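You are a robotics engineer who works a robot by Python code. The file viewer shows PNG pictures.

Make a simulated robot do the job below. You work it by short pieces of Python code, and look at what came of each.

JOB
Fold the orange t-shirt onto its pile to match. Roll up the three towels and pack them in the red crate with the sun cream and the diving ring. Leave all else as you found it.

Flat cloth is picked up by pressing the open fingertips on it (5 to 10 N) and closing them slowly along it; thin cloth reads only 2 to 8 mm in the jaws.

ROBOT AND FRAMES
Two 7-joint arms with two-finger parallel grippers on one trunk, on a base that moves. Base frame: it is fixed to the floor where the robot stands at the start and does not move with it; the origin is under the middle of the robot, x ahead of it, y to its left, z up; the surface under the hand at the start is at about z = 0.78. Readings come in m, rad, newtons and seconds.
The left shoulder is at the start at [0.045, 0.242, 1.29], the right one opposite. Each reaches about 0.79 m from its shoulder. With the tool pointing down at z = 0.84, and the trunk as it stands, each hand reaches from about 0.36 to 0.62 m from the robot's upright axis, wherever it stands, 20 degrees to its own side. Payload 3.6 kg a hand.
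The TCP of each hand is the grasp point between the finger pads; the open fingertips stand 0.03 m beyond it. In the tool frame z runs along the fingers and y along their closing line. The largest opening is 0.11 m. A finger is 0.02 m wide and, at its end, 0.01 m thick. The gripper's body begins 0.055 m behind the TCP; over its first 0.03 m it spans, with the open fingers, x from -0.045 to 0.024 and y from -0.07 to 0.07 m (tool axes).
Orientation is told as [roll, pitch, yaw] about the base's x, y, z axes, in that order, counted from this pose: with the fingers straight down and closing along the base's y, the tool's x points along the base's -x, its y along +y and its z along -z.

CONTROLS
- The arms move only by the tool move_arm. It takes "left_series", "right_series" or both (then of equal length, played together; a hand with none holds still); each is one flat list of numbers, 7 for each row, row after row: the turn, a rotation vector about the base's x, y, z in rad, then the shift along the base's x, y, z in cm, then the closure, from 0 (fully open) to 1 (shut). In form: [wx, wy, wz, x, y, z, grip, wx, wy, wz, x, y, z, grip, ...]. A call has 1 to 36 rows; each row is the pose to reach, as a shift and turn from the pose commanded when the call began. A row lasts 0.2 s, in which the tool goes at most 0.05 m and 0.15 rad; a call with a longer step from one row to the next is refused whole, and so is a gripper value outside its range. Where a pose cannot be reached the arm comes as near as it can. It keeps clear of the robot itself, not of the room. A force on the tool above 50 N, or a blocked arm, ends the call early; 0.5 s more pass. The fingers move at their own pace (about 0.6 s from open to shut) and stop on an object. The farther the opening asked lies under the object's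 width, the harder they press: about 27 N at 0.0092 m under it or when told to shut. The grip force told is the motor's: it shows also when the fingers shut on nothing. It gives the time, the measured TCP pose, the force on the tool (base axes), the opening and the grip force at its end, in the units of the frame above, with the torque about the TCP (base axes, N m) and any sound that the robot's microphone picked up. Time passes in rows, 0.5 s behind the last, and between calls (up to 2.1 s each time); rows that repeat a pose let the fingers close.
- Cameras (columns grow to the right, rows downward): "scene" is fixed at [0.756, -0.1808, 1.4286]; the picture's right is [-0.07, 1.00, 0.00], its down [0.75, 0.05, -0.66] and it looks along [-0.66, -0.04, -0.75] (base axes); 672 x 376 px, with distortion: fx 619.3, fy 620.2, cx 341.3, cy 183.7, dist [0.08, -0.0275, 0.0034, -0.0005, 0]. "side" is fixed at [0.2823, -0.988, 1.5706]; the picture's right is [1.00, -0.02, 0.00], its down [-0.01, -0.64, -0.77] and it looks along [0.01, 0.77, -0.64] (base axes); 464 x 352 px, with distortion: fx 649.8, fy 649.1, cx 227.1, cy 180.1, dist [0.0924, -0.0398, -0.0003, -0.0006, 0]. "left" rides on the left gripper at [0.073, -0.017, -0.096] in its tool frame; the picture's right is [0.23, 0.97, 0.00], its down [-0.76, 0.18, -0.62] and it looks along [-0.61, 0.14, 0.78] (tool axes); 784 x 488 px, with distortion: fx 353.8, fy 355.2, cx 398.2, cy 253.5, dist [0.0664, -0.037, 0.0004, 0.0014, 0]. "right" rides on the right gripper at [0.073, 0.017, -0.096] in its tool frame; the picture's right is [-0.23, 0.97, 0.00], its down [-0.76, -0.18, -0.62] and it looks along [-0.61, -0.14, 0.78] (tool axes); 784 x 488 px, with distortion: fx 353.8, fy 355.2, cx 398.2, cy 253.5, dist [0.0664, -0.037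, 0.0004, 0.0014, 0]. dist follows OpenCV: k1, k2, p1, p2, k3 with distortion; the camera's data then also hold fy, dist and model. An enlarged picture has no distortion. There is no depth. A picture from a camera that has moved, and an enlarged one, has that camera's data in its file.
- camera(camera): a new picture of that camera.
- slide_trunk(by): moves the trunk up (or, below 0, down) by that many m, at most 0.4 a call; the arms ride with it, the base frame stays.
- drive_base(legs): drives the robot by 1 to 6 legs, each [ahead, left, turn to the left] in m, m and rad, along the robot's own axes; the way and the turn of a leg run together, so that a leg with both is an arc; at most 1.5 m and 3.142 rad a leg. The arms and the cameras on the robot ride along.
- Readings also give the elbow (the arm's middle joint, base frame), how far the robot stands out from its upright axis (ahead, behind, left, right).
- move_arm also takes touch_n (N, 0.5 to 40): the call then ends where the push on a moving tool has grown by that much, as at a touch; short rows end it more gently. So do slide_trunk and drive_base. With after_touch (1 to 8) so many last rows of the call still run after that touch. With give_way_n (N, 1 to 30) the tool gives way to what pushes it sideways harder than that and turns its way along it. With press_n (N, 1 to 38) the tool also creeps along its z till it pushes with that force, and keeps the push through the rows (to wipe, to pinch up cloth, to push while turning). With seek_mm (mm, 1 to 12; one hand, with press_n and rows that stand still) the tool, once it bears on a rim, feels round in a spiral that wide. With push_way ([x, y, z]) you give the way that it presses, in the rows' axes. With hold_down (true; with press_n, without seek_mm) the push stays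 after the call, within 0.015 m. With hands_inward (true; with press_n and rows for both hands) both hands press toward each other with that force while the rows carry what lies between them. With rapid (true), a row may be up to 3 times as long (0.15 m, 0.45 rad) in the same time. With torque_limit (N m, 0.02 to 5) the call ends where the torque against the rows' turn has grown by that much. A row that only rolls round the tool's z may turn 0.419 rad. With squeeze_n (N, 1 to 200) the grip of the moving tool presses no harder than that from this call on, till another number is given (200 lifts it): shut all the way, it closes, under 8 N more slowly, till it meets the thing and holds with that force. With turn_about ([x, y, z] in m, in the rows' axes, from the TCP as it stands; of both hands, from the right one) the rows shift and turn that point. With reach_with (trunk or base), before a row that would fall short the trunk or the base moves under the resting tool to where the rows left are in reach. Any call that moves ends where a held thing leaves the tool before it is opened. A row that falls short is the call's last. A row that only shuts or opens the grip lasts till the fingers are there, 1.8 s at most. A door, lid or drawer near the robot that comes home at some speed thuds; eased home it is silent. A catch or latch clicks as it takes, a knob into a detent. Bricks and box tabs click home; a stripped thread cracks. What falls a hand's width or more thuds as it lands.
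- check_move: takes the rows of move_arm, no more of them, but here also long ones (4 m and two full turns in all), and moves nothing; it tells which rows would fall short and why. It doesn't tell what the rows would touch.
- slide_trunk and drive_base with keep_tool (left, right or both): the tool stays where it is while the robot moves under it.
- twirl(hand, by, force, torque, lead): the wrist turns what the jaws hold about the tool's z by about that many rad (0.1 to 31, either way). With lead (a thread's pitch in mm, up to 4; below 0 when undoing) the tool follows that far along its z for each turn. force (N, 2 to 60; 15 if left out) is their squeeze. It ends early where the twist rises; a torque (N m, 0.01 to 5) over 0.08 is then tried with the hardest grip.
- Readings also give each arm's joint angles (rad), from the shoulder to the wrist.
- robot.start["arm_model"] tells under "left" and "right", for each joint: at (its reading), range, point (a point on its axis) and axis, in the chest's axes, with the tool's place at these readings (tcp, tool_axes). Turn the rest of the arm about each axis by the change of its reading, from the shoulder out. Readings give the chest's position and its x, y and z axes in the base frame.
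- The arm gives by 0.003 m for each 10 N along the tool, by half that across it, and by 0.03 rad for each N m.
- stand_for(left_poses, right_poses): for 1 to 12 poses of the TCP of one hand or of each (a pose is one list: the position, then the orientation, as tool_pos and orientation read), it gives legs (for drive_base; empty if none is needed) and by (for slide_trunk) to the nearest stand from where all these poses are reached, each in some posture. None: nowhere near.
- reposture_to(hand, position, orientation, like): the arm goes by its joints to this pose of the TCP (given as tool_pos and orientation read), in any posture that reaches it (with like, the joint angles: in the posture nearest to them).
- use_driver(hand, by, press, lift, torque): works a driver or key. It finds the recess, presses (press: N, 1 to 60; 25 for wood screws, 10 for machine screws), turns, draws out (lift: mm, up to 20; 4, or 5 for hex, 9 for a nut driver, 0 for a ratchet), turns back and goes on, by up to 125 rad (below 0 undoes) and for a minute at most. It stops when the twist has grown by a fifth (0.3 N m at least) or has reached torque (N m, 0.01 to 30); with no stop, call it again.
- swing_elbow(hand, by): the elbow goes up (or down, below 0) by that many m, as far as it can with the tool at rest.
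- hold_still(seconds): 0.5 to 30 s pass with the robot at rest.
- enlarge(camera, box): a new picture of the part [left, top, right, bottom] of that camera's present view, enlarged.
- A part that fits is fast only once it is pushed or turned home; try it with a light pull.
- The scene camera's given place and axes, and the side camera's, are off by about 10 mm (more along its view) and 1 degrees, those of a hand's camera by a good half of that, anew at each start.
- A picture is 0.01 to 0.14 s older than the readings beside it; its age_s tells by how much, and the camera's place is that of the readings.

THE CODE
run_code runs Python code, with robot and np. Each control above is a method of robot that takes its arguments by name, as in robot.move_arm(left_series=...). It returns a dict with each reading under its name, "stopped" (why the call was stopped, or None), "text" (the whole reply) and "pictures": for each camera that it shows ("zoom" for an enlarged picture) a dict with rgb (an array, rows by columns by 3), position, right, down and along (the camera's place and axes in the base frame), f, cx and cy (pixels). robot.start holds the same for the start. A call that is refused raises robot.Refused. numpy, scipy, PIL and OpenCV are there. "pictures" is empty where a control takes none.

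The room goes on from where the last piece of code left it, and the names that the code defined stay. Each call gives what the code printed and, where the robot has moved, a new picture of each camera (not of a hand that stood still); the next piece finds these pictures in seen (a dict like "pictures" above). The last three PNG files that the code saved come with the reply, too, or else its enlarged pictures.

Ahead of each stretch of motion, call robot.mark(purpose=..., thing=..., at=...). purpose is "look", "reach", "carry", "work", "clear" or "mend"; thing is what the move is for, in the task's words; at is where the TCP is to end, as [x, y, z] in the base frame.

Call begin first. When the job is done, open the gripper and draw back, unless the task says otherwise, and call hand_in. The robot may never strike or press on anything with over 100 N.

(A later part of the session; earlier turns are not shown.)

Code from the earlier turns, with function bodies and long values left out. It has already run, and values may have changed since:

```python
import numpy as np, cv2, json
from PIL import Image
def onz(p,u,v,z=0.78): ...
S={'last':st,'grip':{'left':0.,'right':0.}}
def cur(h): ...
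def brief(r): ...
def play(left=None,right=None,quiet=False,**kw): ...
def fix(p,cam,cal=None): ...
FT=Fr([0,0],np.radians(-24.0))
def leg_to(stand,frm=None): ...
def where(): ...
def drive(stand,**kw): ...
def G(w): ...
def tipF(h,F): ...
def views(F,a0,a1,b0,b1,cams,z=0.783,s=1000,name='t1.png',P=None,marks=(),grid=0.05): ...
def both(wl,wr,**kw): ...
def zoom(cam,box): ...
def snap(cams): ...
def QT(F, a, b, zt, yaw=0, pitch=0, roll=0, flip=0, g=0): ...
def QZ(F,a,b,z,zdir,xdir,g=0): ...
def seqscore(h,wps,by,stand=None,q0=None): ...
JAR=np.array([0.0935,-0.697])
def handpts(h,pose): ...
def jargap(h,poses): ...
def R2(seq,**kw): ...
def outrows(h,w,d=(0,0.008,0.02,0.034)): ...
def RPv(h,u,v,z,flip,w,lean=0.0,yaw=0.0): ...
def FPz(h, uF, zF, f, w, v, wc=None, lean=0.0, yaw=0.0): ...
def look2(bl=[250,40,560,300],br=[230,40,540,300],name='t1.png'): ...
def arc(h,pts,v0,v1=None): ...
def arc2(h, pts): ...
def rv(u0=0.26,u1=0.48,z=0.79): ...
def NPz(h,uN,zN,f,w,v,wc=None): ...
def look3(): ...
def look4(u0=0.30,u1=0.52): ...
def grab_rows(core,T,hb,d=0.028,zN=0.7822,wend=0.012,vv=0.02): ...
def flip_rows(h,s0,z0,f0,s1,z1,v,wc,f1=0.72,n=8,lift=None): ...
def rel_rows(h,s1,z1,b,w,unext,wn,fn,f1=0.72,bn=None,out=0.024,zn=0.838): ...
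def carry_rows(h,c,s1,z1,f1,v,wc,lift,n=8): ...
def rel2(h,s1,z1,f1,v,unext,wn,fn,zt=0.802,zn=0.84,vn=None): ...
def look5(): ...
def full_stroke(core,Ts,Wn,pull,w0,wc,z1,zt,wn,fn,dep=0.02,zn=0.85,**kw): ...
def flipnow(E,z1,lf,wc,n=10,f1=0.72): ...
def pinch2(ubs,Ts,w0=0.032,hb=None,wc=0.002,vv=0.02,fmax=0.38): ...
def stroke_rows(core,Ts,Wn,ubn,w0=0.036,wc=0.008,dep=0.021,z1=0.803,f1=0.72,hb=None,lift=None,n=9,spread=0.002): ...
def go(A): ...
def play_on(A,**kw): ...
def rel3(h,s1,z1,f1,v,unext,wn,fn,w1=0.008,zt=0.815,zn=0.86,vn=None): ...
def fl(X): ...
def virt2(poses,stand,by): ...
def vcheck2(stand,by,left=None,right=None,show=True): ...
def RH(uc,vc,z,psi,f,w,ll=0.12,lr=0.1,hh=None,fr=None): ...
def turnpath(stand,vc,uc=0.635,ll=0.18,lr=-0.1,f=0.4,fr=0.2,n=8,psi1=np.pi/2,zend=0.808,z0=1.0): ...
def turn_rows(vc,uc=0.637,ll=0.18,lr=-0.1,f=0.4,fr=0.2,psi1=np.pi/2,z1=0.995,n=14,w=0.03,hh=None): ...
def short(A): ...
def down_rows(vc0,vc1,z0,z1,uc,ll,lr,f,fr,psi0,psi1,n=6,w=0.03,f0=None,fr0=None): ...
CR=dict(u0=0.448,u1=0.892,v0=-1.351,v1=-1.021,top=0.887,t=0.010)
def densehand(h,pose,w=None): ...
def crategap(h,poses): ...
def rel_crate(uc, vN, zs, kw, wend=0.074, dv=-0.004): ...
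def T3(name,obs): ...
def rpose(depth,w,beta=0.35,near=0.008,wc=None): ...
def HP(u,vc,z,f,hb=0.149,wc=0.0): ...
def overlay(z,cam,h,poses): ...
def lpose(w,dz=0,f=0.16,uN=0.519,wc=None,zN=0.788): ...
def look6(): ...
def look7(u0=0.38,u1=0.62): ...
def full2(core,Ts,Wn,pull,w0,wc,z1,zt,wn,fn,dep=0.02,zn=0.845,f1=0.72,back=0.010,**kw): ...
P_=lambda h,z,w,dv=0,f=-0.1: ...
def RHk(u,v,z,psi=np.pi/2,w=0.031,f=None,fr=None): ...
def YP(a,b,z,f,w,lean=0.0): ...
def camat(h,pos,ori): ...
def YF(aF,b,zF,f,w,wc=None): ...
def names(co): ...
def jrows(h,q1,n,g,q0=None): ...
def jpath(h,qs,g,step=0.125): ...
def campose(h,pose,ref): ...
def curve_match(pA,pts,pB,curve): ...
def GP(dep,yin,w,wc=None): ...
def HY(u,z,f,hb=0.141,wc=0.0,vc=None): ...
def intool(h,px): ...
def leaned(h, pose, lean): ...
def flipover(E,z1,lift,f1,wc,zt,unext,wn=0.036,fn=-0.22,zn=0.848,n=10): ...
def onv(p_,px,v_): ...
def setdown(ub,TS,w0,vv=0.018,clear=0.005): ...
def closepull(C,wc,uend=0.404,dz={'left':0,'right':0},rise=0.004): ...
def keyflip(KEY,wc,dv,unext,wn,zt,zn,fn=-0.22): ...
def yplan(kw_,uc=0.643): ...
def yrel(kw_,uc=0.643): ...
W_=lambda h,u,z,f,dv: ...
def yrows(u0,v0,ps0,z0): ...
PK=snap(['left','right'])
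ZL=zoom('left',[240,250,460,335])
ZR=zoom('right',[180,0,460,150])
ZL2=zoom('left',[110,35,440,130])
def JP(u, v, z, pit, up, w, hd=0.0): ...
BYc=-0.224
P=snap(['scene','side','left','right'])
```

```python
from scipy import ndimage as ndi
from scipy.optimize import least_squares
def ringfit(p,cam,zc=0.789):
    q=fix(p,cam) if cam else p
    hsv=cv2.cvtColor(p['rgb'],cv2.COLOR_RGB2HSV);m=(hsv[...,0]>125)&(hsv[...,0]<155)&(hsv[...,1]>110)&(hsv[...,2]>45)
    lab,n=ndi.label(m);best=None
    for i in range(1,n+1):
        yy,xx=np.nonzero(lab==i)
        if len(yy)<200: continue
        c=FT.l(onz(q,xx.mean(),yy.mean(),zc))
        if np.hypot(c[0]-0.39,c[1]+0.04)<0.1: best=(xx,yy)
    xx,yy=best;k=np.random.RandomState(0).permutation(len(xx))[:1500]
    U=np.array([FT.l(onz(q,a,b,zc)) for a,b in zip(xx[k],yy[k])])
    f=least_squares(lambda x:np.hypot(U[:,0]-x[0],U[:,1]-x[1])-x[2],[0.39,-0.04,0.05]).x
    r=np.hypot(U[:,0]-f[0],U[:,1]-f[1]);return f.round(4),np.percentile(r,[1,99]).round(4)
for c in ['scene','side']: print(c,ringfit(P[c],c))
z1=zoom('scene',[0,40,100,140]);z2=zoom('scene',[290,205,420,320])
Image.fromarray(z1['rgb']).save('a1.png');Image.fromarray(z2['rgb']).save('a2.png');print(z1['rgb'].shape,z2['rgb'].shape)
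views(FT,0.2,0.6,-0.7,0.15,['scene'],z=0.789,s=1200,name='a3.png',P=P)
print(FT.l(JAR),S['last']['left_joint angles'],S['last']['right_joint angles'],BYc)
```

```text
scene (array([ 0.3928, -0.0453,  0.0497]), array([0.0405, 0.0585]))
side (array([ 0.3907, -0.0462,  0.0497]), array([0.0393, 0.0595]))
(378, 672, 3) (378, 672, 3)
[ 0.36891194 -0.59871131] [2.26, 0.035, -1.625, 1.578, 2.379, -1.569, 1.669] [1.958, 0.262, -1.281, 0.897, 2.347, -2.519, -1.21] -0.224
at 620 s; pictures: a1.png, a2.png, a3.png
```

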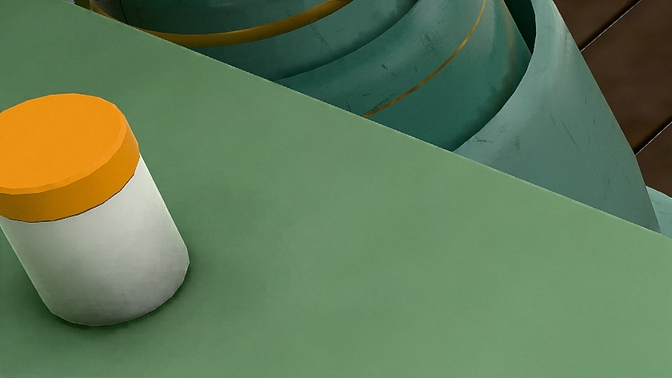

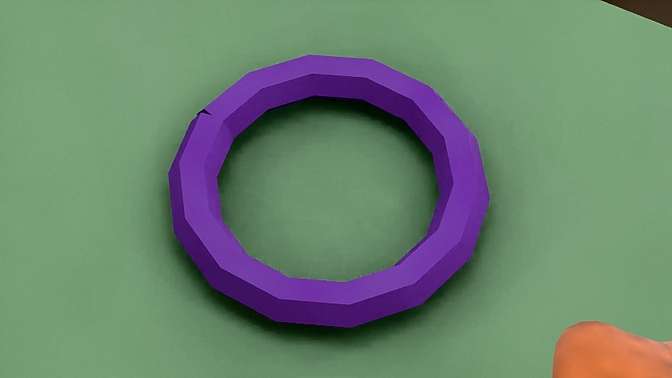

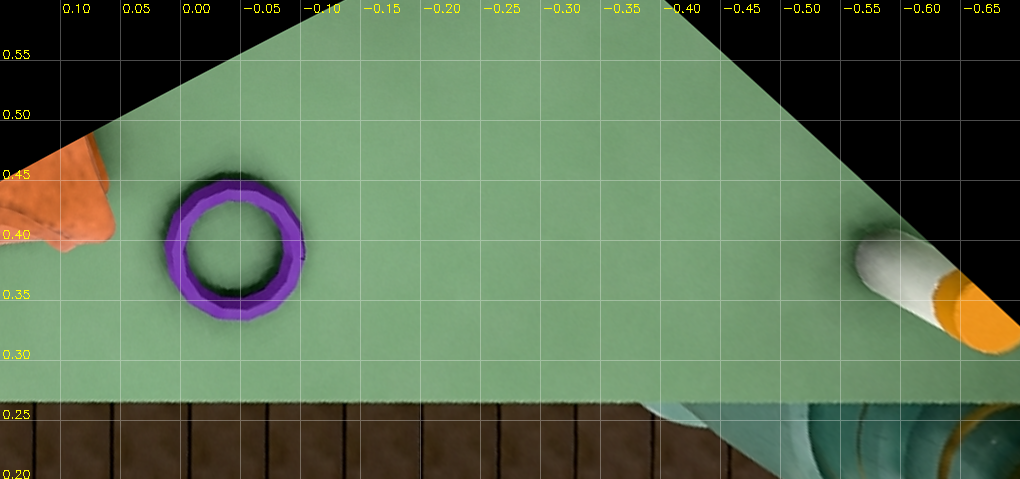

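```python
RC=np.array([0.392,-0.046]);JU=np.array([0.369,-0.599])
def RP(c,a,zt,w,pit=0.0):
    # pinch on the ring's tube at bearing a (from +v towards +u as yaw), closing radially
    t=np.array(c)+0.05*np.array([-np.sin(a),np.cos(a)])
    return QT(FT,t[0],t[1],zt,a,pit,g=G(w))
for st in [(-0.05,-0.35,0),(-0.10,-0.40,0),(-0.12,-0.33,0),(-0.16,-0.40,0),(-0.16,-0.30,0),(-0.2,-0.4,0)]:
    for hd in [0.0,-0.3]:
        wr=[JP(JU[0]-0.06*np.cos(hd),JU[1]-0.06*np.sin(hd),0.93,0.55,1,0.085,hd),JP(*JU,0.832,0.55,1,0.085,hd),JP(*JU,0.98,0.55,1,0.05,hd)]
        print(st,'R',hd,*seqscore('right',wr,BYc,st))
    for a in [0.0,-0.4]:
        wl=[RP(RC,a,0.88,0.045),RP(RC,a,0.783,0.045),RP(RC,a,0.95,0.0)]
        print(st,'L',a,*seqscore('left',wl,BYc,st))
```

```text
(-0.05, -0.35, 0) R 0.0 [(0.102, 0.15, 0.191), (0.097, 0.15, 0.196), (0.063, 0.15, 0.2)] [ 2.13  1.12 -1.44  2.37  2.22 -1.99 -1.24]
(-0.05, -0.35, 0) R -0.3 [(0.099, 0.18, 0.163), (0.095, 0.18, 0.165), (0.065, 0.18, 0.177)] [ 2.38  0.96 -1.74  2.33  2.27 -2.04 -0.82]
(-0.05, -0.35, 0) L 0.0 [(0.0, 0.33, 0.103), (0.0, 0.38, 0.247), (0.0, 0.24, 0.248)] [ 2.15  1.3  -1.54  2.06  2.62 -2.28  1.62]
(-0.05, -0.35, 0) L -0.4 [(0.0, 0.39, 0.108), (0.0, 0.45, 0.246), (0.0, 0.27, 0.247)] [ 2.15  1.25 -1.56  2.    2.59 -2.25  1.18]
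(-0.1, -0.4, 0) R 0.0 [(0.045, 0.06, 0.147), (0.04, 0.06, 0.142), (0.0, 0.04, 0.145)] [ 2.08  0.95 -1.48  2.43  1.95 -1.95 -1.04]
(-0.1, -0.4, 0) R -0.3 [(0.04, 0.12, 0.118), (0.036, 0.03, 0.114), (0.0, 0.08, 0.133)] [ 2.24  0.83 -1.66  2.39  2.05 -2.05 -0.63]
(-0.1, -0.4, 0) L 0.0 [(0.0, 0.46, 0.111), (0.0, 0.61, 0.246), (0.0, 0.31, 0.247)] [ 2.11  1.26 -1.55  1.79  2.55 -2.29  1.39]
(-0.1, -0.4, 0) L -0.4 [(0.0, 0.49, 0.116), (0.0, 0.61, 0.244), (0.0, 0.34, 0.245)] [ 2.11  1.2  -1.56  1.72  2.53 -2.27  0.96]
(-0.12, -0.33, 0) R 0.0 [(0.041, 0.1, 0.198), (0.036, 0.04, 0.189), (0.0, 0.1, 0.204)] [ 1.87  1.17 -1.27  2.37  1.91 -1.92 -1.36]
(-0.12, -0.33, 0) R -0.3 [(0.042, 0.13, 0.182), (0.037, 0.06, 0.17), (0.0, 0.12, 0.188)] [ 2.07  1.08 -1.5   2.35  1.98 -2.07 -0.91]
(-0.12, -0.33, 0) L 0.0 [(0.0, 0.51, 0.114), (0.0, 0.61, 0.24), (0.0, 0.33, 0.241)] [ 2.16  1.09 -1.62  1.81  2.53 -2.18  1.5 ]
(-0.12, -0.33, 0) L -0.4 [(0.0, 0.5, 0.119), (0.0, 0.61, 0.237), (0.0, 0.35, 0.238)] [ 2.14  1.03 -1.61  1.73  2.51 -2.18  1.07]
(-0.16, -0.4, 0) R 0.0 [(0.0, 0.05, 0.154), (0.0, 0.08, 0.159), (0.0, 0.27, 0.196)] [ 1.98  0.89 -1.44  2.21  1.87 -1.91 -1.22]
(-0.16, -0.4, 0) R -0.3 [(0.0, 0.12, 0.136), (0.0, 0.15, 0.142), (0.0, 0.3, 0.186)] [ 2.13  0.79 -1.6   2.17  1.95 -2.02 -0.82]
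(-0.16, -0.4, 0) L 0.0 [(0.0, 0.51, 0.121), (0.0, 0.62, 0.239), (0.0, 0.38, 0.241)] [ 2.1   1.08 -1.57  1.52  2.48 -2.24  1.26]
(-0.16, -0.4, 0) L -0.4 [(0.0, 0.5, 0.126), (0.0, 0.63, 0.236), (0.0, 0.4, 0.237)] [ 2.08  1.02 -1.56  1.43  2.47 -2.24  0.83]
(-0.16, -0.3, 0) R 0.0 [(0.0, 0.05, 0.199), (0.0, 0.08, 0.221), (0.0, 0.27, 0.242)] [ 1.8   1.18 -1.23  2.2   1.86 -1.85 -1.57]
(-0.16, -0.3, 0) R -0.3 [(0.0, 0.06, 0.191), (0.0, 0.09, 0.197), (0.0, 0.27, 0.238)] [ 1.95  1.1  -1.4   2.2   1.89 -2.02 -1.12]
(-0.16, -0.3, 0) L 0.0 [(0.0, 0.51, 0.12), (0.0, 0.61, 0.232), (0.0, 0.36, 0.233)] [ 2.13  0.93 -1.63  1.65  2.5  -2.15  1.47]
(-0.16, -0.3, 0) L -0.4 [(0.0, 0.51, 0.126), (0.0, 0.62, 0.228), (0.0, 0.38, 0.229)] [ 2.11  0.88 -1.6   1.56  2.49 -2.16  1.04]
(-0.2, -0.4, 0) R 0.0 [(0.0, 0.2, 0.187), (0.0, 0.23, 0.192), (0.0, 0.42, 0.223)] [ 1.94  0.83 -1.41  2.05  1.82 -1.88 -1.34]
(-0.2, -0.4, 0) R -0.3 [(0.0, 0.26, 0.171), (0.0, 0.29, 0.178), (0.0, 0.46, 0.218)] [ 2.06  0.75 -1.56  2.01  1.89 -2.   -0.94]
(-0.2, -0.4, 0) L 0.0 [(0.0, 0.51, 0.127), (0.0, 0.64, 0.232), (0.0, 0.42, 0.234)] [ 2.06  0.96 -1.55  1.31  2.44 -2.25  1.17]
(-0.2, -0.4, 0) L -0.4 [(0.0, 0.5, 0.133), (0.0, 0.65, 0.228), (0.0, 0.44, 0.229)] [ 2.03  0.89 -1.52  1.2   2.42 -2.26  0.74]
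at 620 s; pictures: none, as the robot has not moved
```

```python
q=fix(P['scene'],'scene')
for px in [(450,66),(330,6),(600,95)]: print('rail foot',FT.l(onz(q,*px,0.0)))
print([ (k,v) for k,v in S['last'].items() if k.startswith('stands')])
st=(-0.19,-0.39,0)
for hd in [-0.15]:
    wr=[JP(JU[0]-0.02,JU[1],0.93,0.55,1,0.085,hd),JP(*JU,0.832,0.55,1,0.085,hd),JP(*JU,0.98,0.55,1,0.05,hd)]
    wl=[RP(RC,-0.3,0.88,0.045),RP(RC,-0.3,0.783,0.045),RP(RC,-0.3,0.95,0.0)]
    vcheck2(st,BYc,wl,wr)
    print(seqscore('right',wr,BYc,st));print(seqscore('left',wl,BYc,st))
print(leg_to(st))
# place test at the crate stand
st2=(0.033,-0.96,0)
def rel(ps,a,b):
    d=FT.w(b[0],b[1],0)-FT.w(a[0],a[1],0);return [(p+d,R,g) for p,R,g in ps]
cl=rel(wl[-1:],st,st2);cr=rel(wr[-1:],st,st2)
print('carry poses at crate stand',fl(cl[0][0]),fl(cr[0][0]))
wr2=wr+rel([JP(0.845,-1.17,0.96,0.55,1,0.05),JP(0.849,-1.17,0.839,0.55,1,0.05),JP(0.82,-1.17,0.96,0.55,1,0.07)],st2,st)
print(seqscore('right',wr2,BYc,st))
wl2=wl+rel([RP((0.60,-1.20),-0.3,0.93,0.0),RP((0.60,-1.20),-0.3,0.83,0.0)],st2,st)
print(seqscore('left',wl2,BYc,st))
```

```text
rail foot [-0.97687583 -0.35222353]
rail foot [-1.1071276  -0.91371083]
rail foot [-1.06122394  0.15231206]
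[('stands out', [0.75, 0.31, 0.3, 0.37])]
[-0.19 -0.39  0.  ] -0.224 every row is in reach
([(0.0, 0.32, 0.191), (0.0, 0.33, 0.211), (0.0, 0.39, 0.221)], array([ 2.  ,  0.84, -1.48,  2.09,  1.86, -1.95, -1.13]))
([(0.0, 0.5, 0.13), (0.0, 0.64, 0.231), (0.0, 0.42, 0.232)], array([ 2.06,  0.93, -1.54,  1.31,  2.44, -2.24,  0.89]))
[-0.22461073982299296, 0.5451153166806758, -0.006879020478639142]
carry poses at crate stand [ 0.63  -0.568  0.98 ] [ 0.592 -1.169  0.98 ]
([(0.0, 0.32, 0.191), (0.0, 0.33, 0.211), (0.0, 0.39, 0.221), (0.0, 0.46, 0.157), (0.0, 0.34, 0.144), (0.0, 0.51, 0.155)], array([ 1.79,  0.31, -1.13,  0.84,  1.47, -1.61, -2.19]))
([(0.0, 0.5, 0.13), (0.0, 0.64, 0.231), (0.0, 0.42, 0.232), (0.059, 0.16, 0.098), (0.108, 0.16, 0.085)], array([ 1.56, -0.25, -1.17,  1.07,  1.66, -1.96,  1.54]))
at 620 s; pictures: scene, side
```

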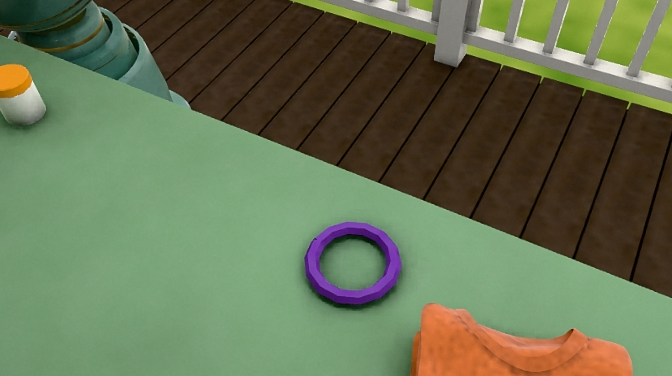

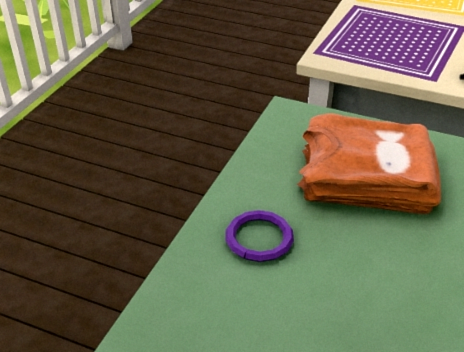

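```python
for st2,jv in [((0.033,-1.0,0),-1.2),((0.033,-1.05,0),-1.24),((0.033,-1.05,0),-1.19)]:
    wr2=wr+rel([JP(0.845,jv,0.96,0.55,1,0.05),JP(0.849,jv,0.839,0.55,1,0.05),JP(0.82,jv,0.96,0.55,1,0.07)],st2,st)
    print(st2,'R',jv,seqscore('right',wr2,BYc,st)[0][3:],crategap('right',[JP(0.849,jv,0.839,0.55,1,0.07)]))
    for a in [-0.3,-0.7]:
      for cu in [0.55,0.6]:
        wl=[RP(RC,a,0.88,0.045),RP(RC,a,0.783,0.045),RP(RC,a,0.95,0.0)]
        wl2=wl+rel([RP((cu,-1.19),a,0.93,0.0),RP((cu,-1.19),a,0.83,0.0)],st2,st)
        print('   L',a,cu,seqscore('left',wl2,BYc,st)[0])
```

```text
(0.033, -1.0, 0) R -1.2 [(0.0, 0.44, 0.154), (0.0, 0.32, 0.141), (0.0, 0.49, 0.152)] 0.009
   L -0.3 0.55 [(0.0, 0.5, 0.13), (0.0, 0.64, 0.231), (0.0, 0.42, 0.232), (0.0, 0.09, 0.088), (0.0, 0.1, 0.083)]
   L -0.3 0.6 [(0.0, 0.5, 0.13), (0.0, 0.64, 0.231), (0.0, 0.42, 0.232), (0.018, 0.05, 0.083), (0.014, 0.05, 0.075)]
   L -0.7 0.55 [(0.0, 0.49, 0.135), (0.0, 0.65, 0.226), (0.0, 0.44, 0.227), (0.007, 0.05, 0.083), (0.006, 0.05, 0.075)]
   L -0.7 0.6 [(0.0, 0.49, 0.135), (0.0, 0.65, 0.226), (0.0, 0.44, 0.227), (0.052, 0.24, 0.111), (0.11, 0.24, 0.102)]
(0.033, -1.05, 0) R -1.24 [(0.0, 0.42, 0.151), (0.0, 0.28, 0.136), (0.0, 0.48, 0.148)] 0.009
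   L -0.3 0.55 [(0.0, 0.5, 0.13), (0.0, 0.64, 0.231), (0.0, 0.42, 0.232), (0.0, 0.29, 0.121), (0.0, 0.29, 0.115)]
   L -0.3 0.6 [(0.0, 0.5, 0.13), (0.0, 0.64, 0.231), (0.0, 0.42, 0.232), (0.0, 0.18, 0.102), (0.0, 0.18, 0.098)]
   L -0.7 0.55 [(0.0, 0.49, 0.135), (0.0, 0.65, 0.226), (0.0, 0.44, 0.227), (0.0, 0.22, 0.11), (0.0, 0.23, 0.104)]
   L -0.7 0.6 [(0.0, 0.49, 0.135), (0.0, 0.65, 0.226), (0.0, 0.44, 0.227), (0.0, 0.05, 0.08), (0.0, 0.06, 0.079)]
(0.033, -1.05, 0) R -1.19 [(0.001, 0.16, 0.122), (0.005, 0.16, 0.117), (0.0, 0.28, 0.124)] 0.009
   L -0.3 0.55 [(0.0, 0.5, 0.13), (0.0, 0.64, 0.231), (0.0, 0.42, 0.232), (0.0, 0.29, 0.121), (0.0, 0.29, 0.115)]
   L -0.3 0.6 [(0.0, 0.5, 0.13), (0.0, 0.64, 0.231), (0.0, 0.42, 0.232), (0.0, 0.18, 0.102), (0.0, 0.18, 0.098)]
   L -0.7 0.55 [(0.0, 0.49, 0.135), (0.0, 0.65, 0.226), (0.0, 0.44, 0.227), (0.0, 0.22, 0.11), (0.0, 0.23, 0.104)]
   L -0.7 0.6 [(0.0, 0.49, 0.135), (0.0, 0.65, 0.226), (0.0, 0.44, 0.227), (0.0, 0.05, 0.08), (0.0, 0.06, 0.079)]
at 620 s; pictures: none, as the robot has not moved
```

```python
st=(-0.19,-0.39,0)
robot.mark(purpose='reach',thing='sun cream and diving ring',at=[float(x) for x in FT.w(0.47,-0.57,1.01)])
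r=drive(st)
print('tips',tipF('left',FT).round(3),tipF('right',FT).round(3))
```

```text
t 624.3 stopped: None
  left [0.0421, -0.5615, 1.0127] [-0.176, -0.145, -0.735] F [-0.1, -0.9, 0.5] open 0.0765 g 0.1 elb [0.124, -0.2398, 1.1949]
  right [0.1994, -0.7127, 1.0141] [0.096, 0.056, 2.386] F [-0.5, 0.6, -0.3] open 0.076 g 0.0 elb [-0.0709, -0.7211, 1.1129]
  base [-0.3336, -0.2793, -0.416] chest [-0.246, -0.3192, 1.0768] [0.8796, -0.3935, -0.2672] trunk [-0.187, 0.576]
stand [-0.191 -0.391  0.003]
tips [ 0.269 -0.502  0.983] [ 0.473 -0.573  0.984]
at 624 s; pictures: scene, right, left, side
```

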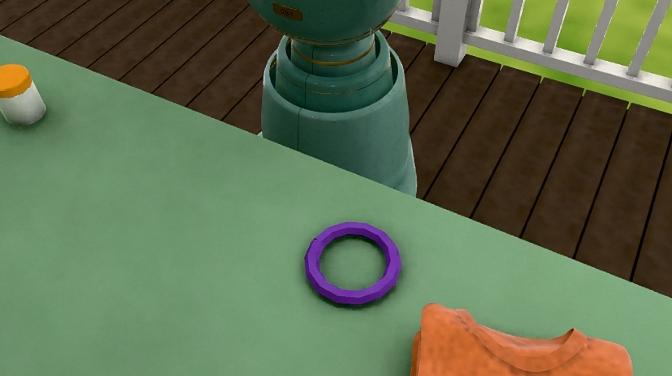

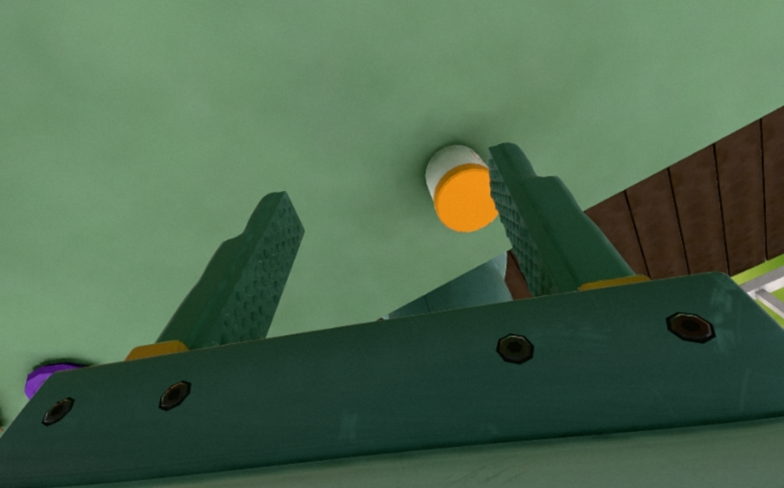

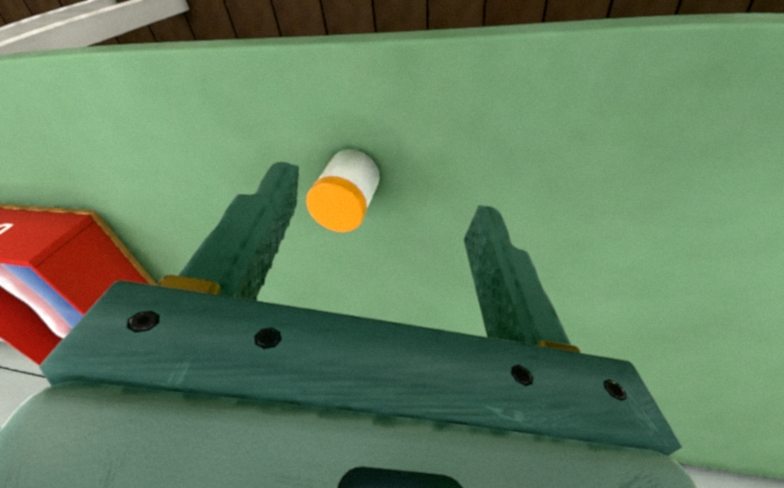

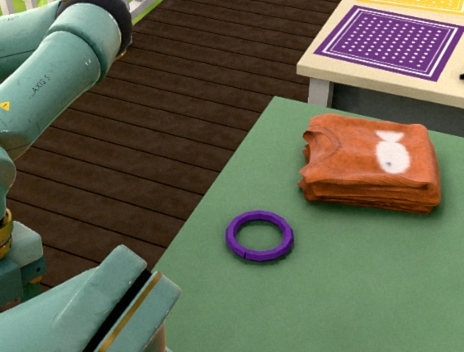

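```python
def capmask(p):
    hsv=cv2.cvtColor(p['rgb'],cv2.COLOR_RGB2HSV);return (hsv[...,0]>8)&(hsv[...,0]<24)&(hsv[...,1]>170)&(hsv[...,2]>150)
pl,pr=fix(seen['left'],'left'),fix(seen['right'],'right')
zl=zoom('left',[290,135,400,245]);zr=zoom('right',[410,135,520,245])
Image.fromarray(np.hstack([zl['rgb'],zr['rgb']])).save('a1.png');print(zl['rgb'].shape)
views(FT,0.2,0.5,-0.75,-0.45,['left','right','scene'],z=0.846,s=1500,name='a2.png',grid=0.025)
views(FT,0.2,0.5,-0.75,-0.45,['left','right','scene'],z=0.78,s=1500,name='a3.png',grid=0.025)
T3('cap',[(pl,336.5,205),(pr,468,201)])
```

```text
(488, 784, 3)
cap [ 0.372 -0.597  0.847] [0.001, 0.001]
at 624 s; pictures: a1.png, a2.png, a3.png
```

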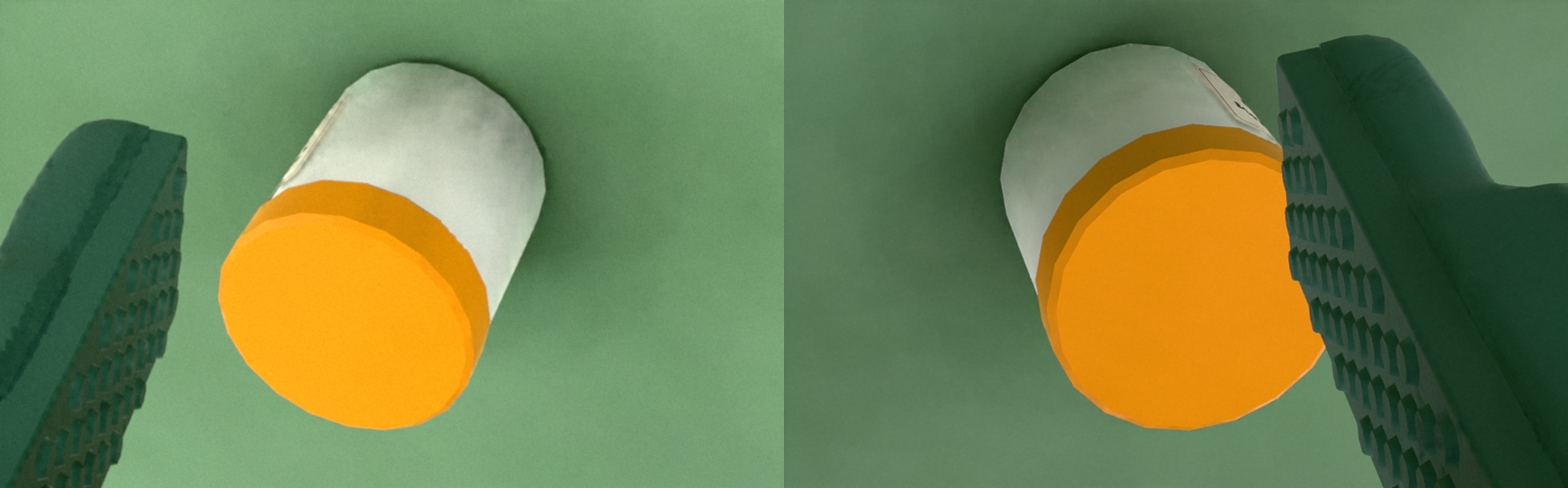

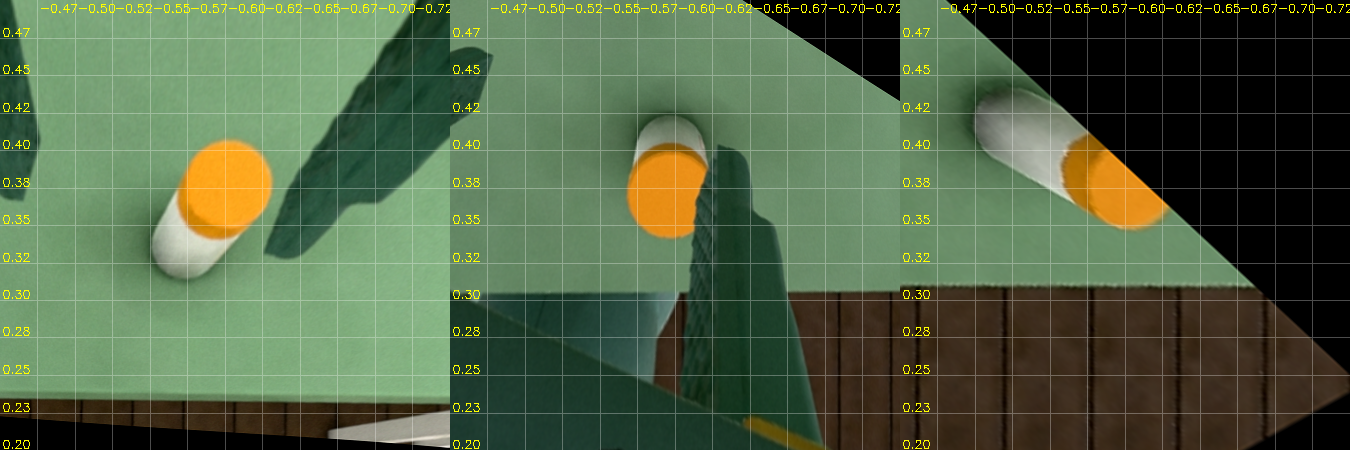

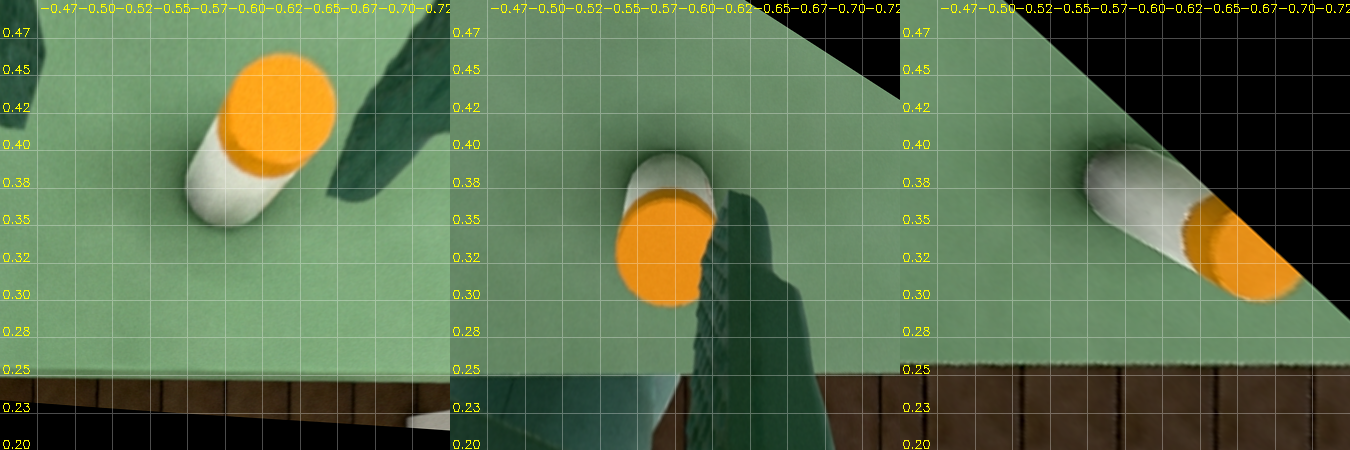

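```python
JU=np.array([0.372,-0.597]);RC=np.array([0.388,-0.041]);aR=0.5;hdJ=-0.15
wl=[RP(RC,aR,0.86,0.045)];wr=[JP(JU[0]-0.02,JU[1]+0.003,0.905,0.55,1,0.085,hdJ)]
st2=(0.033,-1.04,0)
print(seqscore('left',wl+[RP(RC,aR,0.783,0.045),RP(RC,aR,0.95,0.0)]+rel([RP((0.58,-1.19),0.2,0.93,0.0),RP((0.58,-1.19),0.2,0.83,0.0)],st2,where()),BYc))
t0=tipF('left',FT)
mid=QT(FT,0.355,-0.10,0.93,0.38,0,g=G(0.048))
A=both([mid]+wl,wr,v=0.045,w=0.13)
gapLR=min(np.min(np.linalg.norm(densehand('left',a)[::7,None]-densehand('right',b)[None,::7],axis=2)) for a,b in zip(A['left'],A['right']))
print(len(A['left']),'hand gap',gapLR,'jar gap',jargap('right',A['right']),jargap('left',A['left']));print(short(A))
```

```text
([(0.0, 0.52, 0.119), (0.0, 0.66, 0.238), (0.0, 0.38, 0.239), (0.0, 0.24, 0.114), (0.0, 0.25, 0.109)], array([ 1.81, -0.14, -1.56,  1.13,  2.15, -1.91,  2.09]))
12 hand gap 0.07803949875988941 jar gap 0.098 0.243
every row is in reach
at 624 s; pictures: scene, side
```

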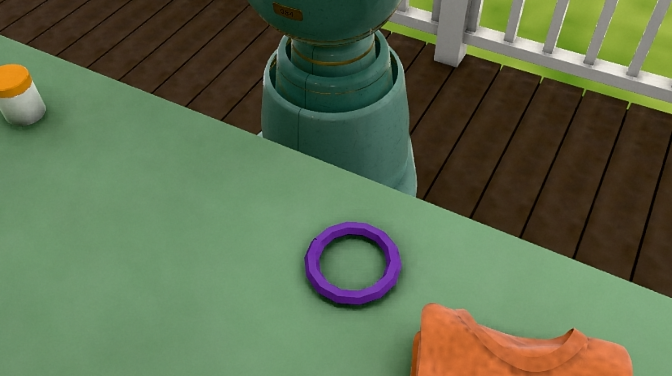

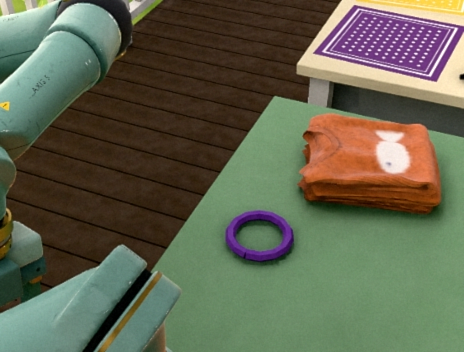

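```python
robot.mark(purpose='reach',thing='diving ring and sun cream',at=[float(x) for x in RP(RC,aR,0.784,0.045)[0]])
r=play(**A)
P=snap(['left','right'])
views(FT,0.28,0.5,-0.15,0.12,['left'],z=0.789,s=2000,name='a1.png',P=P,grid=0.025,marks=[tuple(RC)])
views(FT,0.28,0.48,-0.70,-0.50,['right'],z=0.847,s=2000,name='a2.png',P=P,grid=0.025,marks=[tuple(JU)])
print(ringfit(P['left'],'left'))
```

```text
t 627.5 stopped: None
  left [0.3336, -0.1451, 0.89] [-0.004, -0.002, 0.077] F [-0.3, -0.8, 0.0] open 0.0454 g 0.1 elb [0.1311, 0.061, 1.11]
  right [0.0798, -0.6857, 0.9056] [0.002, 0.552, 2.571] F [0.4, 0.1, 0.3] open 0.085 g 0.1 elb [-0.206, -0.8281, 0.997]
  base [-0.3337, -0.2796, -0.416] chest [-0.246, -0.3195, 1.0768] [0.8796, -0.3935, -0.2673] trunk [-0.187, 0.576]
  > left joints allow a turn about the tool's z of: [4.712, -1.571]
  > right joints allow a turn about the tool's z of: [4.014, -1.92]
(array([ 0.3909, -0.0443,  0.0487]), array([0.0396, 0.057 ]))
at 628 s; pictures: scene, right, left, side, a1.png, a2.png
```

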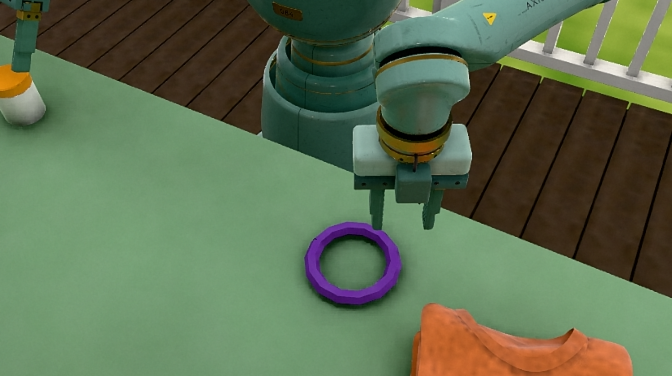

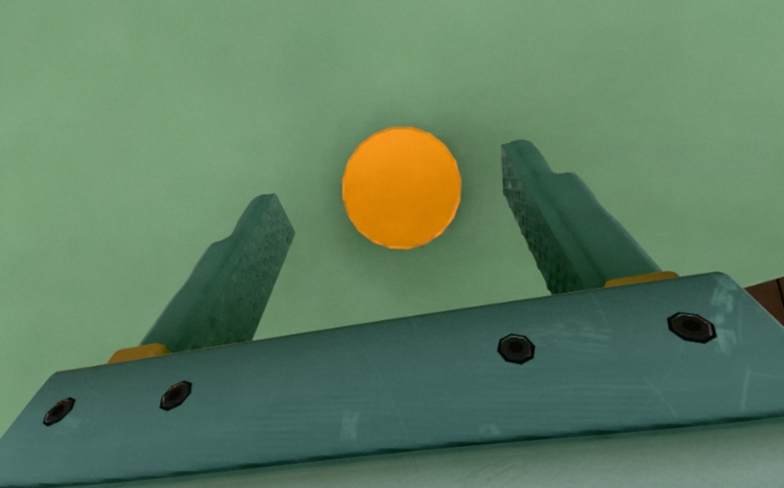

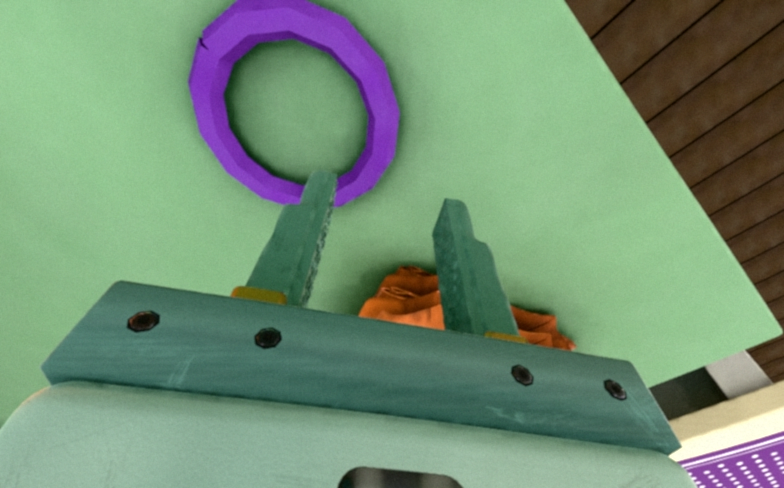

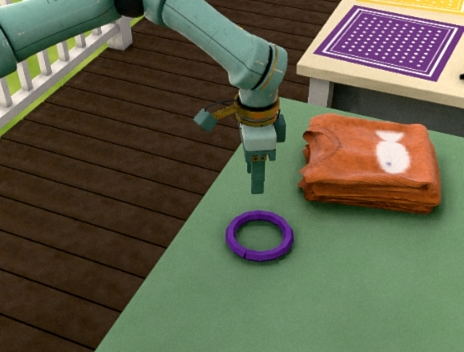

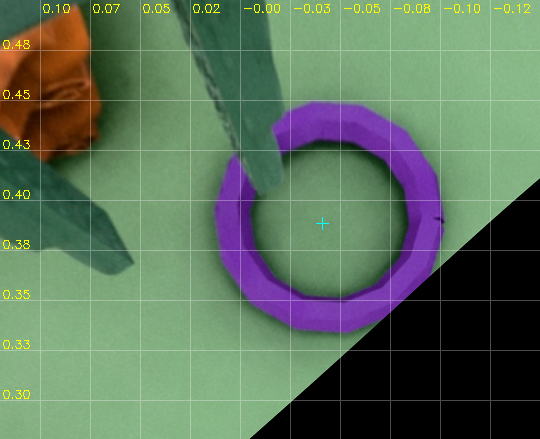

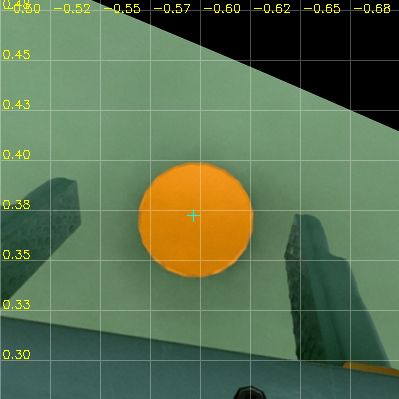

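```python
JU=np.array([0.370,-0.598]);RC=np.array([0.3915,-0.0452])
gl=RP(RC,aR,0.784,0.045);gr=JP(*JU,0.830,0.55,1,0.085,hdJ)
A=both([gl],[gr],v=0.028)
A['left']+=[gl]+[(gl[0],gl[1],G(w)) for w in(0.028,0.006,0.006)]
A['right']+=[gr]+[(gr[0],gr[1],G(w)) for w in(0.066,0.045,0.045)]
print(short(A))
robot.mark(purpose='reach',thing='diving ring and sun cream',at=[float(x) for x in gl[0]])
r=play(**A)
```

```text
every row is in reach
t 629.8 stopped: None
  left [0.335, -0.1516, 0.8143] [0.005, -0.002, 0.086] F [0.9, -0.3, 1.3] open 0.0189 g 27.0 elb [0.141, 0.049, 1.081]
  right [0.0946, -0.6968, 0.8297] [0.002, 0.548, 2.578] F [0.0, 0.5, 0.5] open 0.0571 g 26.8 elb [-0.218, -0.8169, 0.9509]
  base [-0.3336, -0.2796, -0.416] chest [-0.246, -0.3194, 1.0771] [0.8797, -0.3936, -0.2669] trunk [-0.187, 0.576]
  > left joints allow a turn about the tool's z of: [4.538, -1.745]
  > right joints allow a turn about the tool's z of: [5.236, -1.745]
at 630 s; pictures: scene, right, left, side
```

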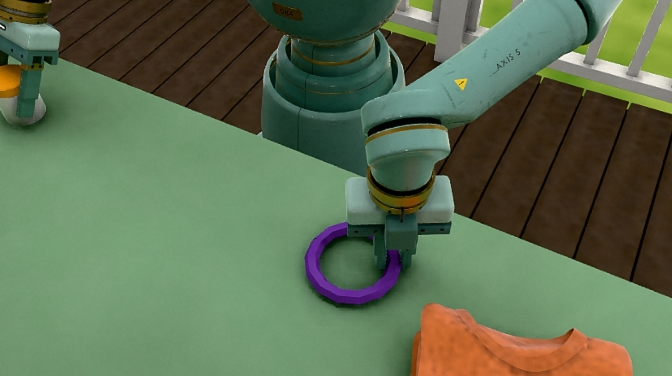

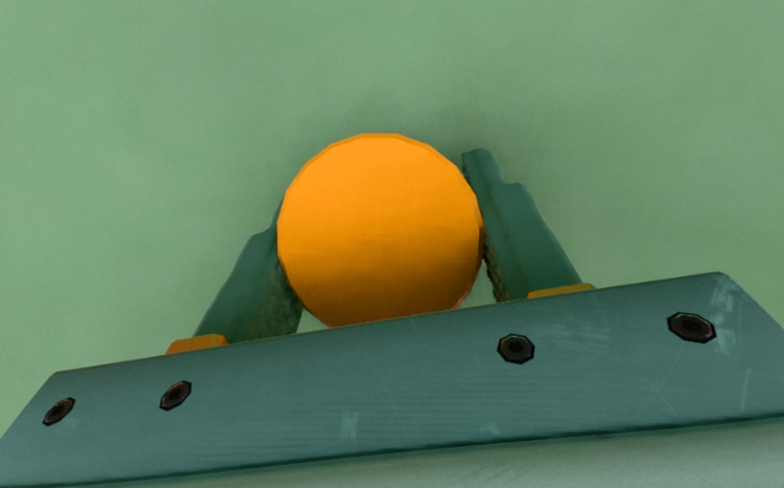

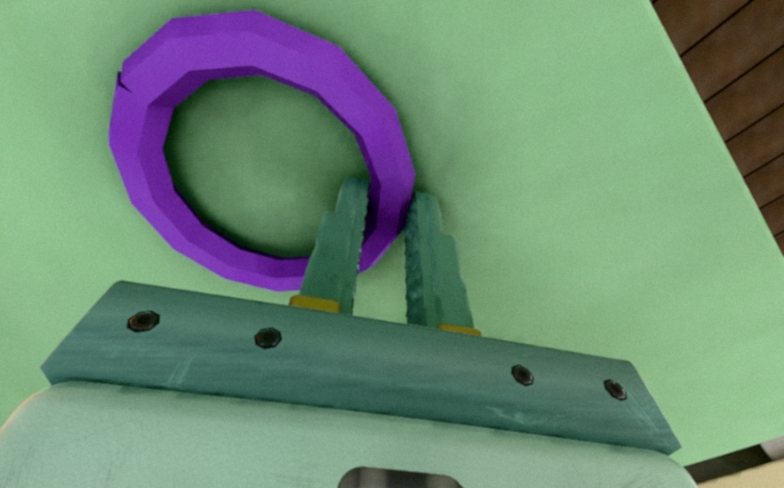

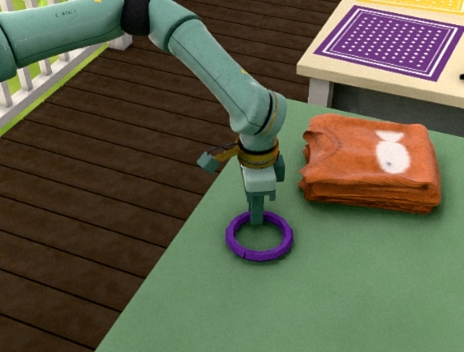

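```python
gL,gR=S['grip']['left'],S['grip']['right'];w0=where()
def wg(p,g): return (p[0],p[1],g)
wl=[wg(RP(RC,aR,0.86,0),gL),wg(QT(FT,w0[0]+0.545,w0[1]+0.30,0.95,0.4),gL),wg(QT(FT,w0[0]+0.52,w0[1]+0.12,0.96,0.25),gL)]
wr=[wg(JP(*JU,0.885,0.55,1,0,hdJ),gR),wg(JP(w0[0]+0.64,w0[1]-0.207,0.965,0.55,1,0,-0.08),gR),wg(JP(w0[0]+0.76,w0[1]-0.207,0.975,0.55,1,0,0.0),gR)]
A=both(wl,wr,v=0.036);print(len(A['left']),short(A))
robot.mark(purpose='carry',thing='sun cream and diving ring',at=[float(x) for x in FT.w(0.849,-1.245,0.837)])
if 'every row' in short(A): r=play(**A)
```

```text
11 every row is in reach
t 632.5 stopped: None
  left [0.1898, -0.3814, 0.9895] [-0.002, 0.003, -0.168] F [-0.4, -0.6, -0.6] open 0.0189 g 27.1 elb [0.1558, -0.094, 1.197]
  right [0.2771, -0.7779, 0.9753] [-0.007, 0.552, 2.717] F [0.1, 0.6, -1.2] open 0.0571 g 27.1 elb [-0.088, -0.7479, 1.0398]
  base [-0.3337, -0.2796, -0.416] chest [-0.2457, -0.3194, 1.0768] [0.8795, -0.3936, -0.2674] trunk [-0.187, 0.576]
  > left joints allow a turn about the tool's z of: [5.76, -1.571]
  > right joints allow a turn about the tool's z of: [5.76, -0.873]
at 632 s; pictures: scene, right, left, side
```

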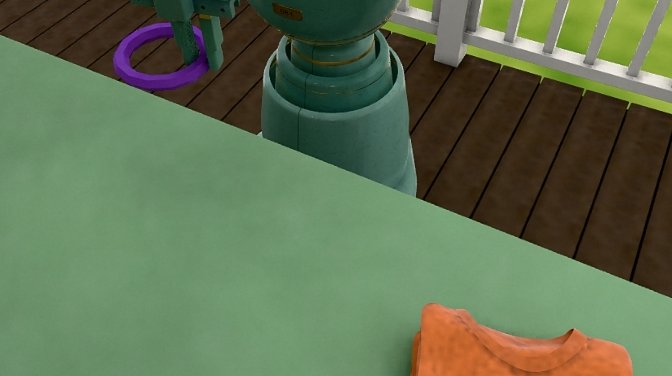

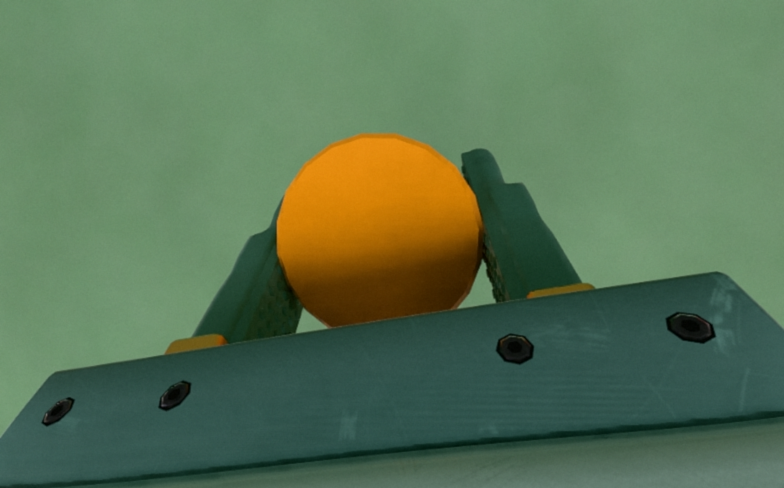

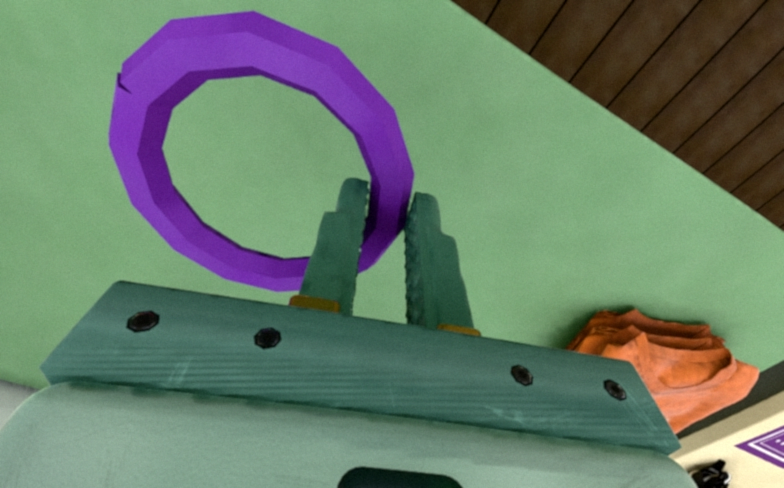

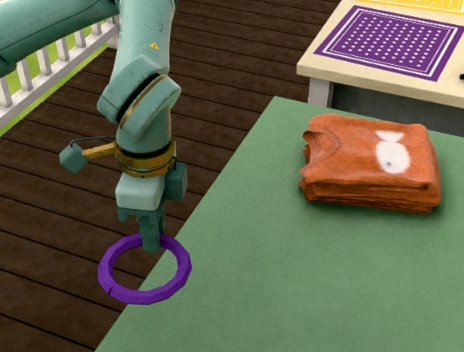

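```python
robot.mark(purpose='carry',thing='sun cream and diving ring',at=[float(x) for x in FT.w(0.79,-1.247,0.975)])
r=drive((0.031,-1.04,0))
print('TCP',fl(cur('left')[0]),fl(cur('right')[0]))
P=snap(['left','right'])
views(FT,0.4,0.95,-1.45,-0.95,['left','right'],z=0.887,s=1400,name='a1.png',P=P)
views(FT,0.4,0.95,-1.45,-0.95,['left','right'],z=0.815,s=1400,name='a2.png',P=P)
```

```text
t 637.0 stopped: None
  left [0.1232, -1.0684, 0.9898] [-0.004, 0.002, -0.164] F [-0.4, -0.4, -0.2] open 0.0189 g 27.4 elb [0.0872, -0.7809, 1.1957]
  right [0.2111, -1.4655, 0.9747] [-0.007, 0.552, 2.719] F [0.7, 0.4, -1.4] open 0.057 g 27.0 elb [-0.1539, -1.437, 1.0391]
  base [-0.4089, -0.9709, -0.418] chest [-0.3133, -1.009, 1.0769] [0.8811, -0.3903, -0.2672] trunk [-0.187, 0.576]
stand [ 2.100e-02 -1.053e+00  1.000e-03]
TCP [ 0.547 -0.926  0.99 ] [ 0.789 -1.253  0.975]
at 637 s; pictures: scene, right, left, side, a1.png, a2.png
```

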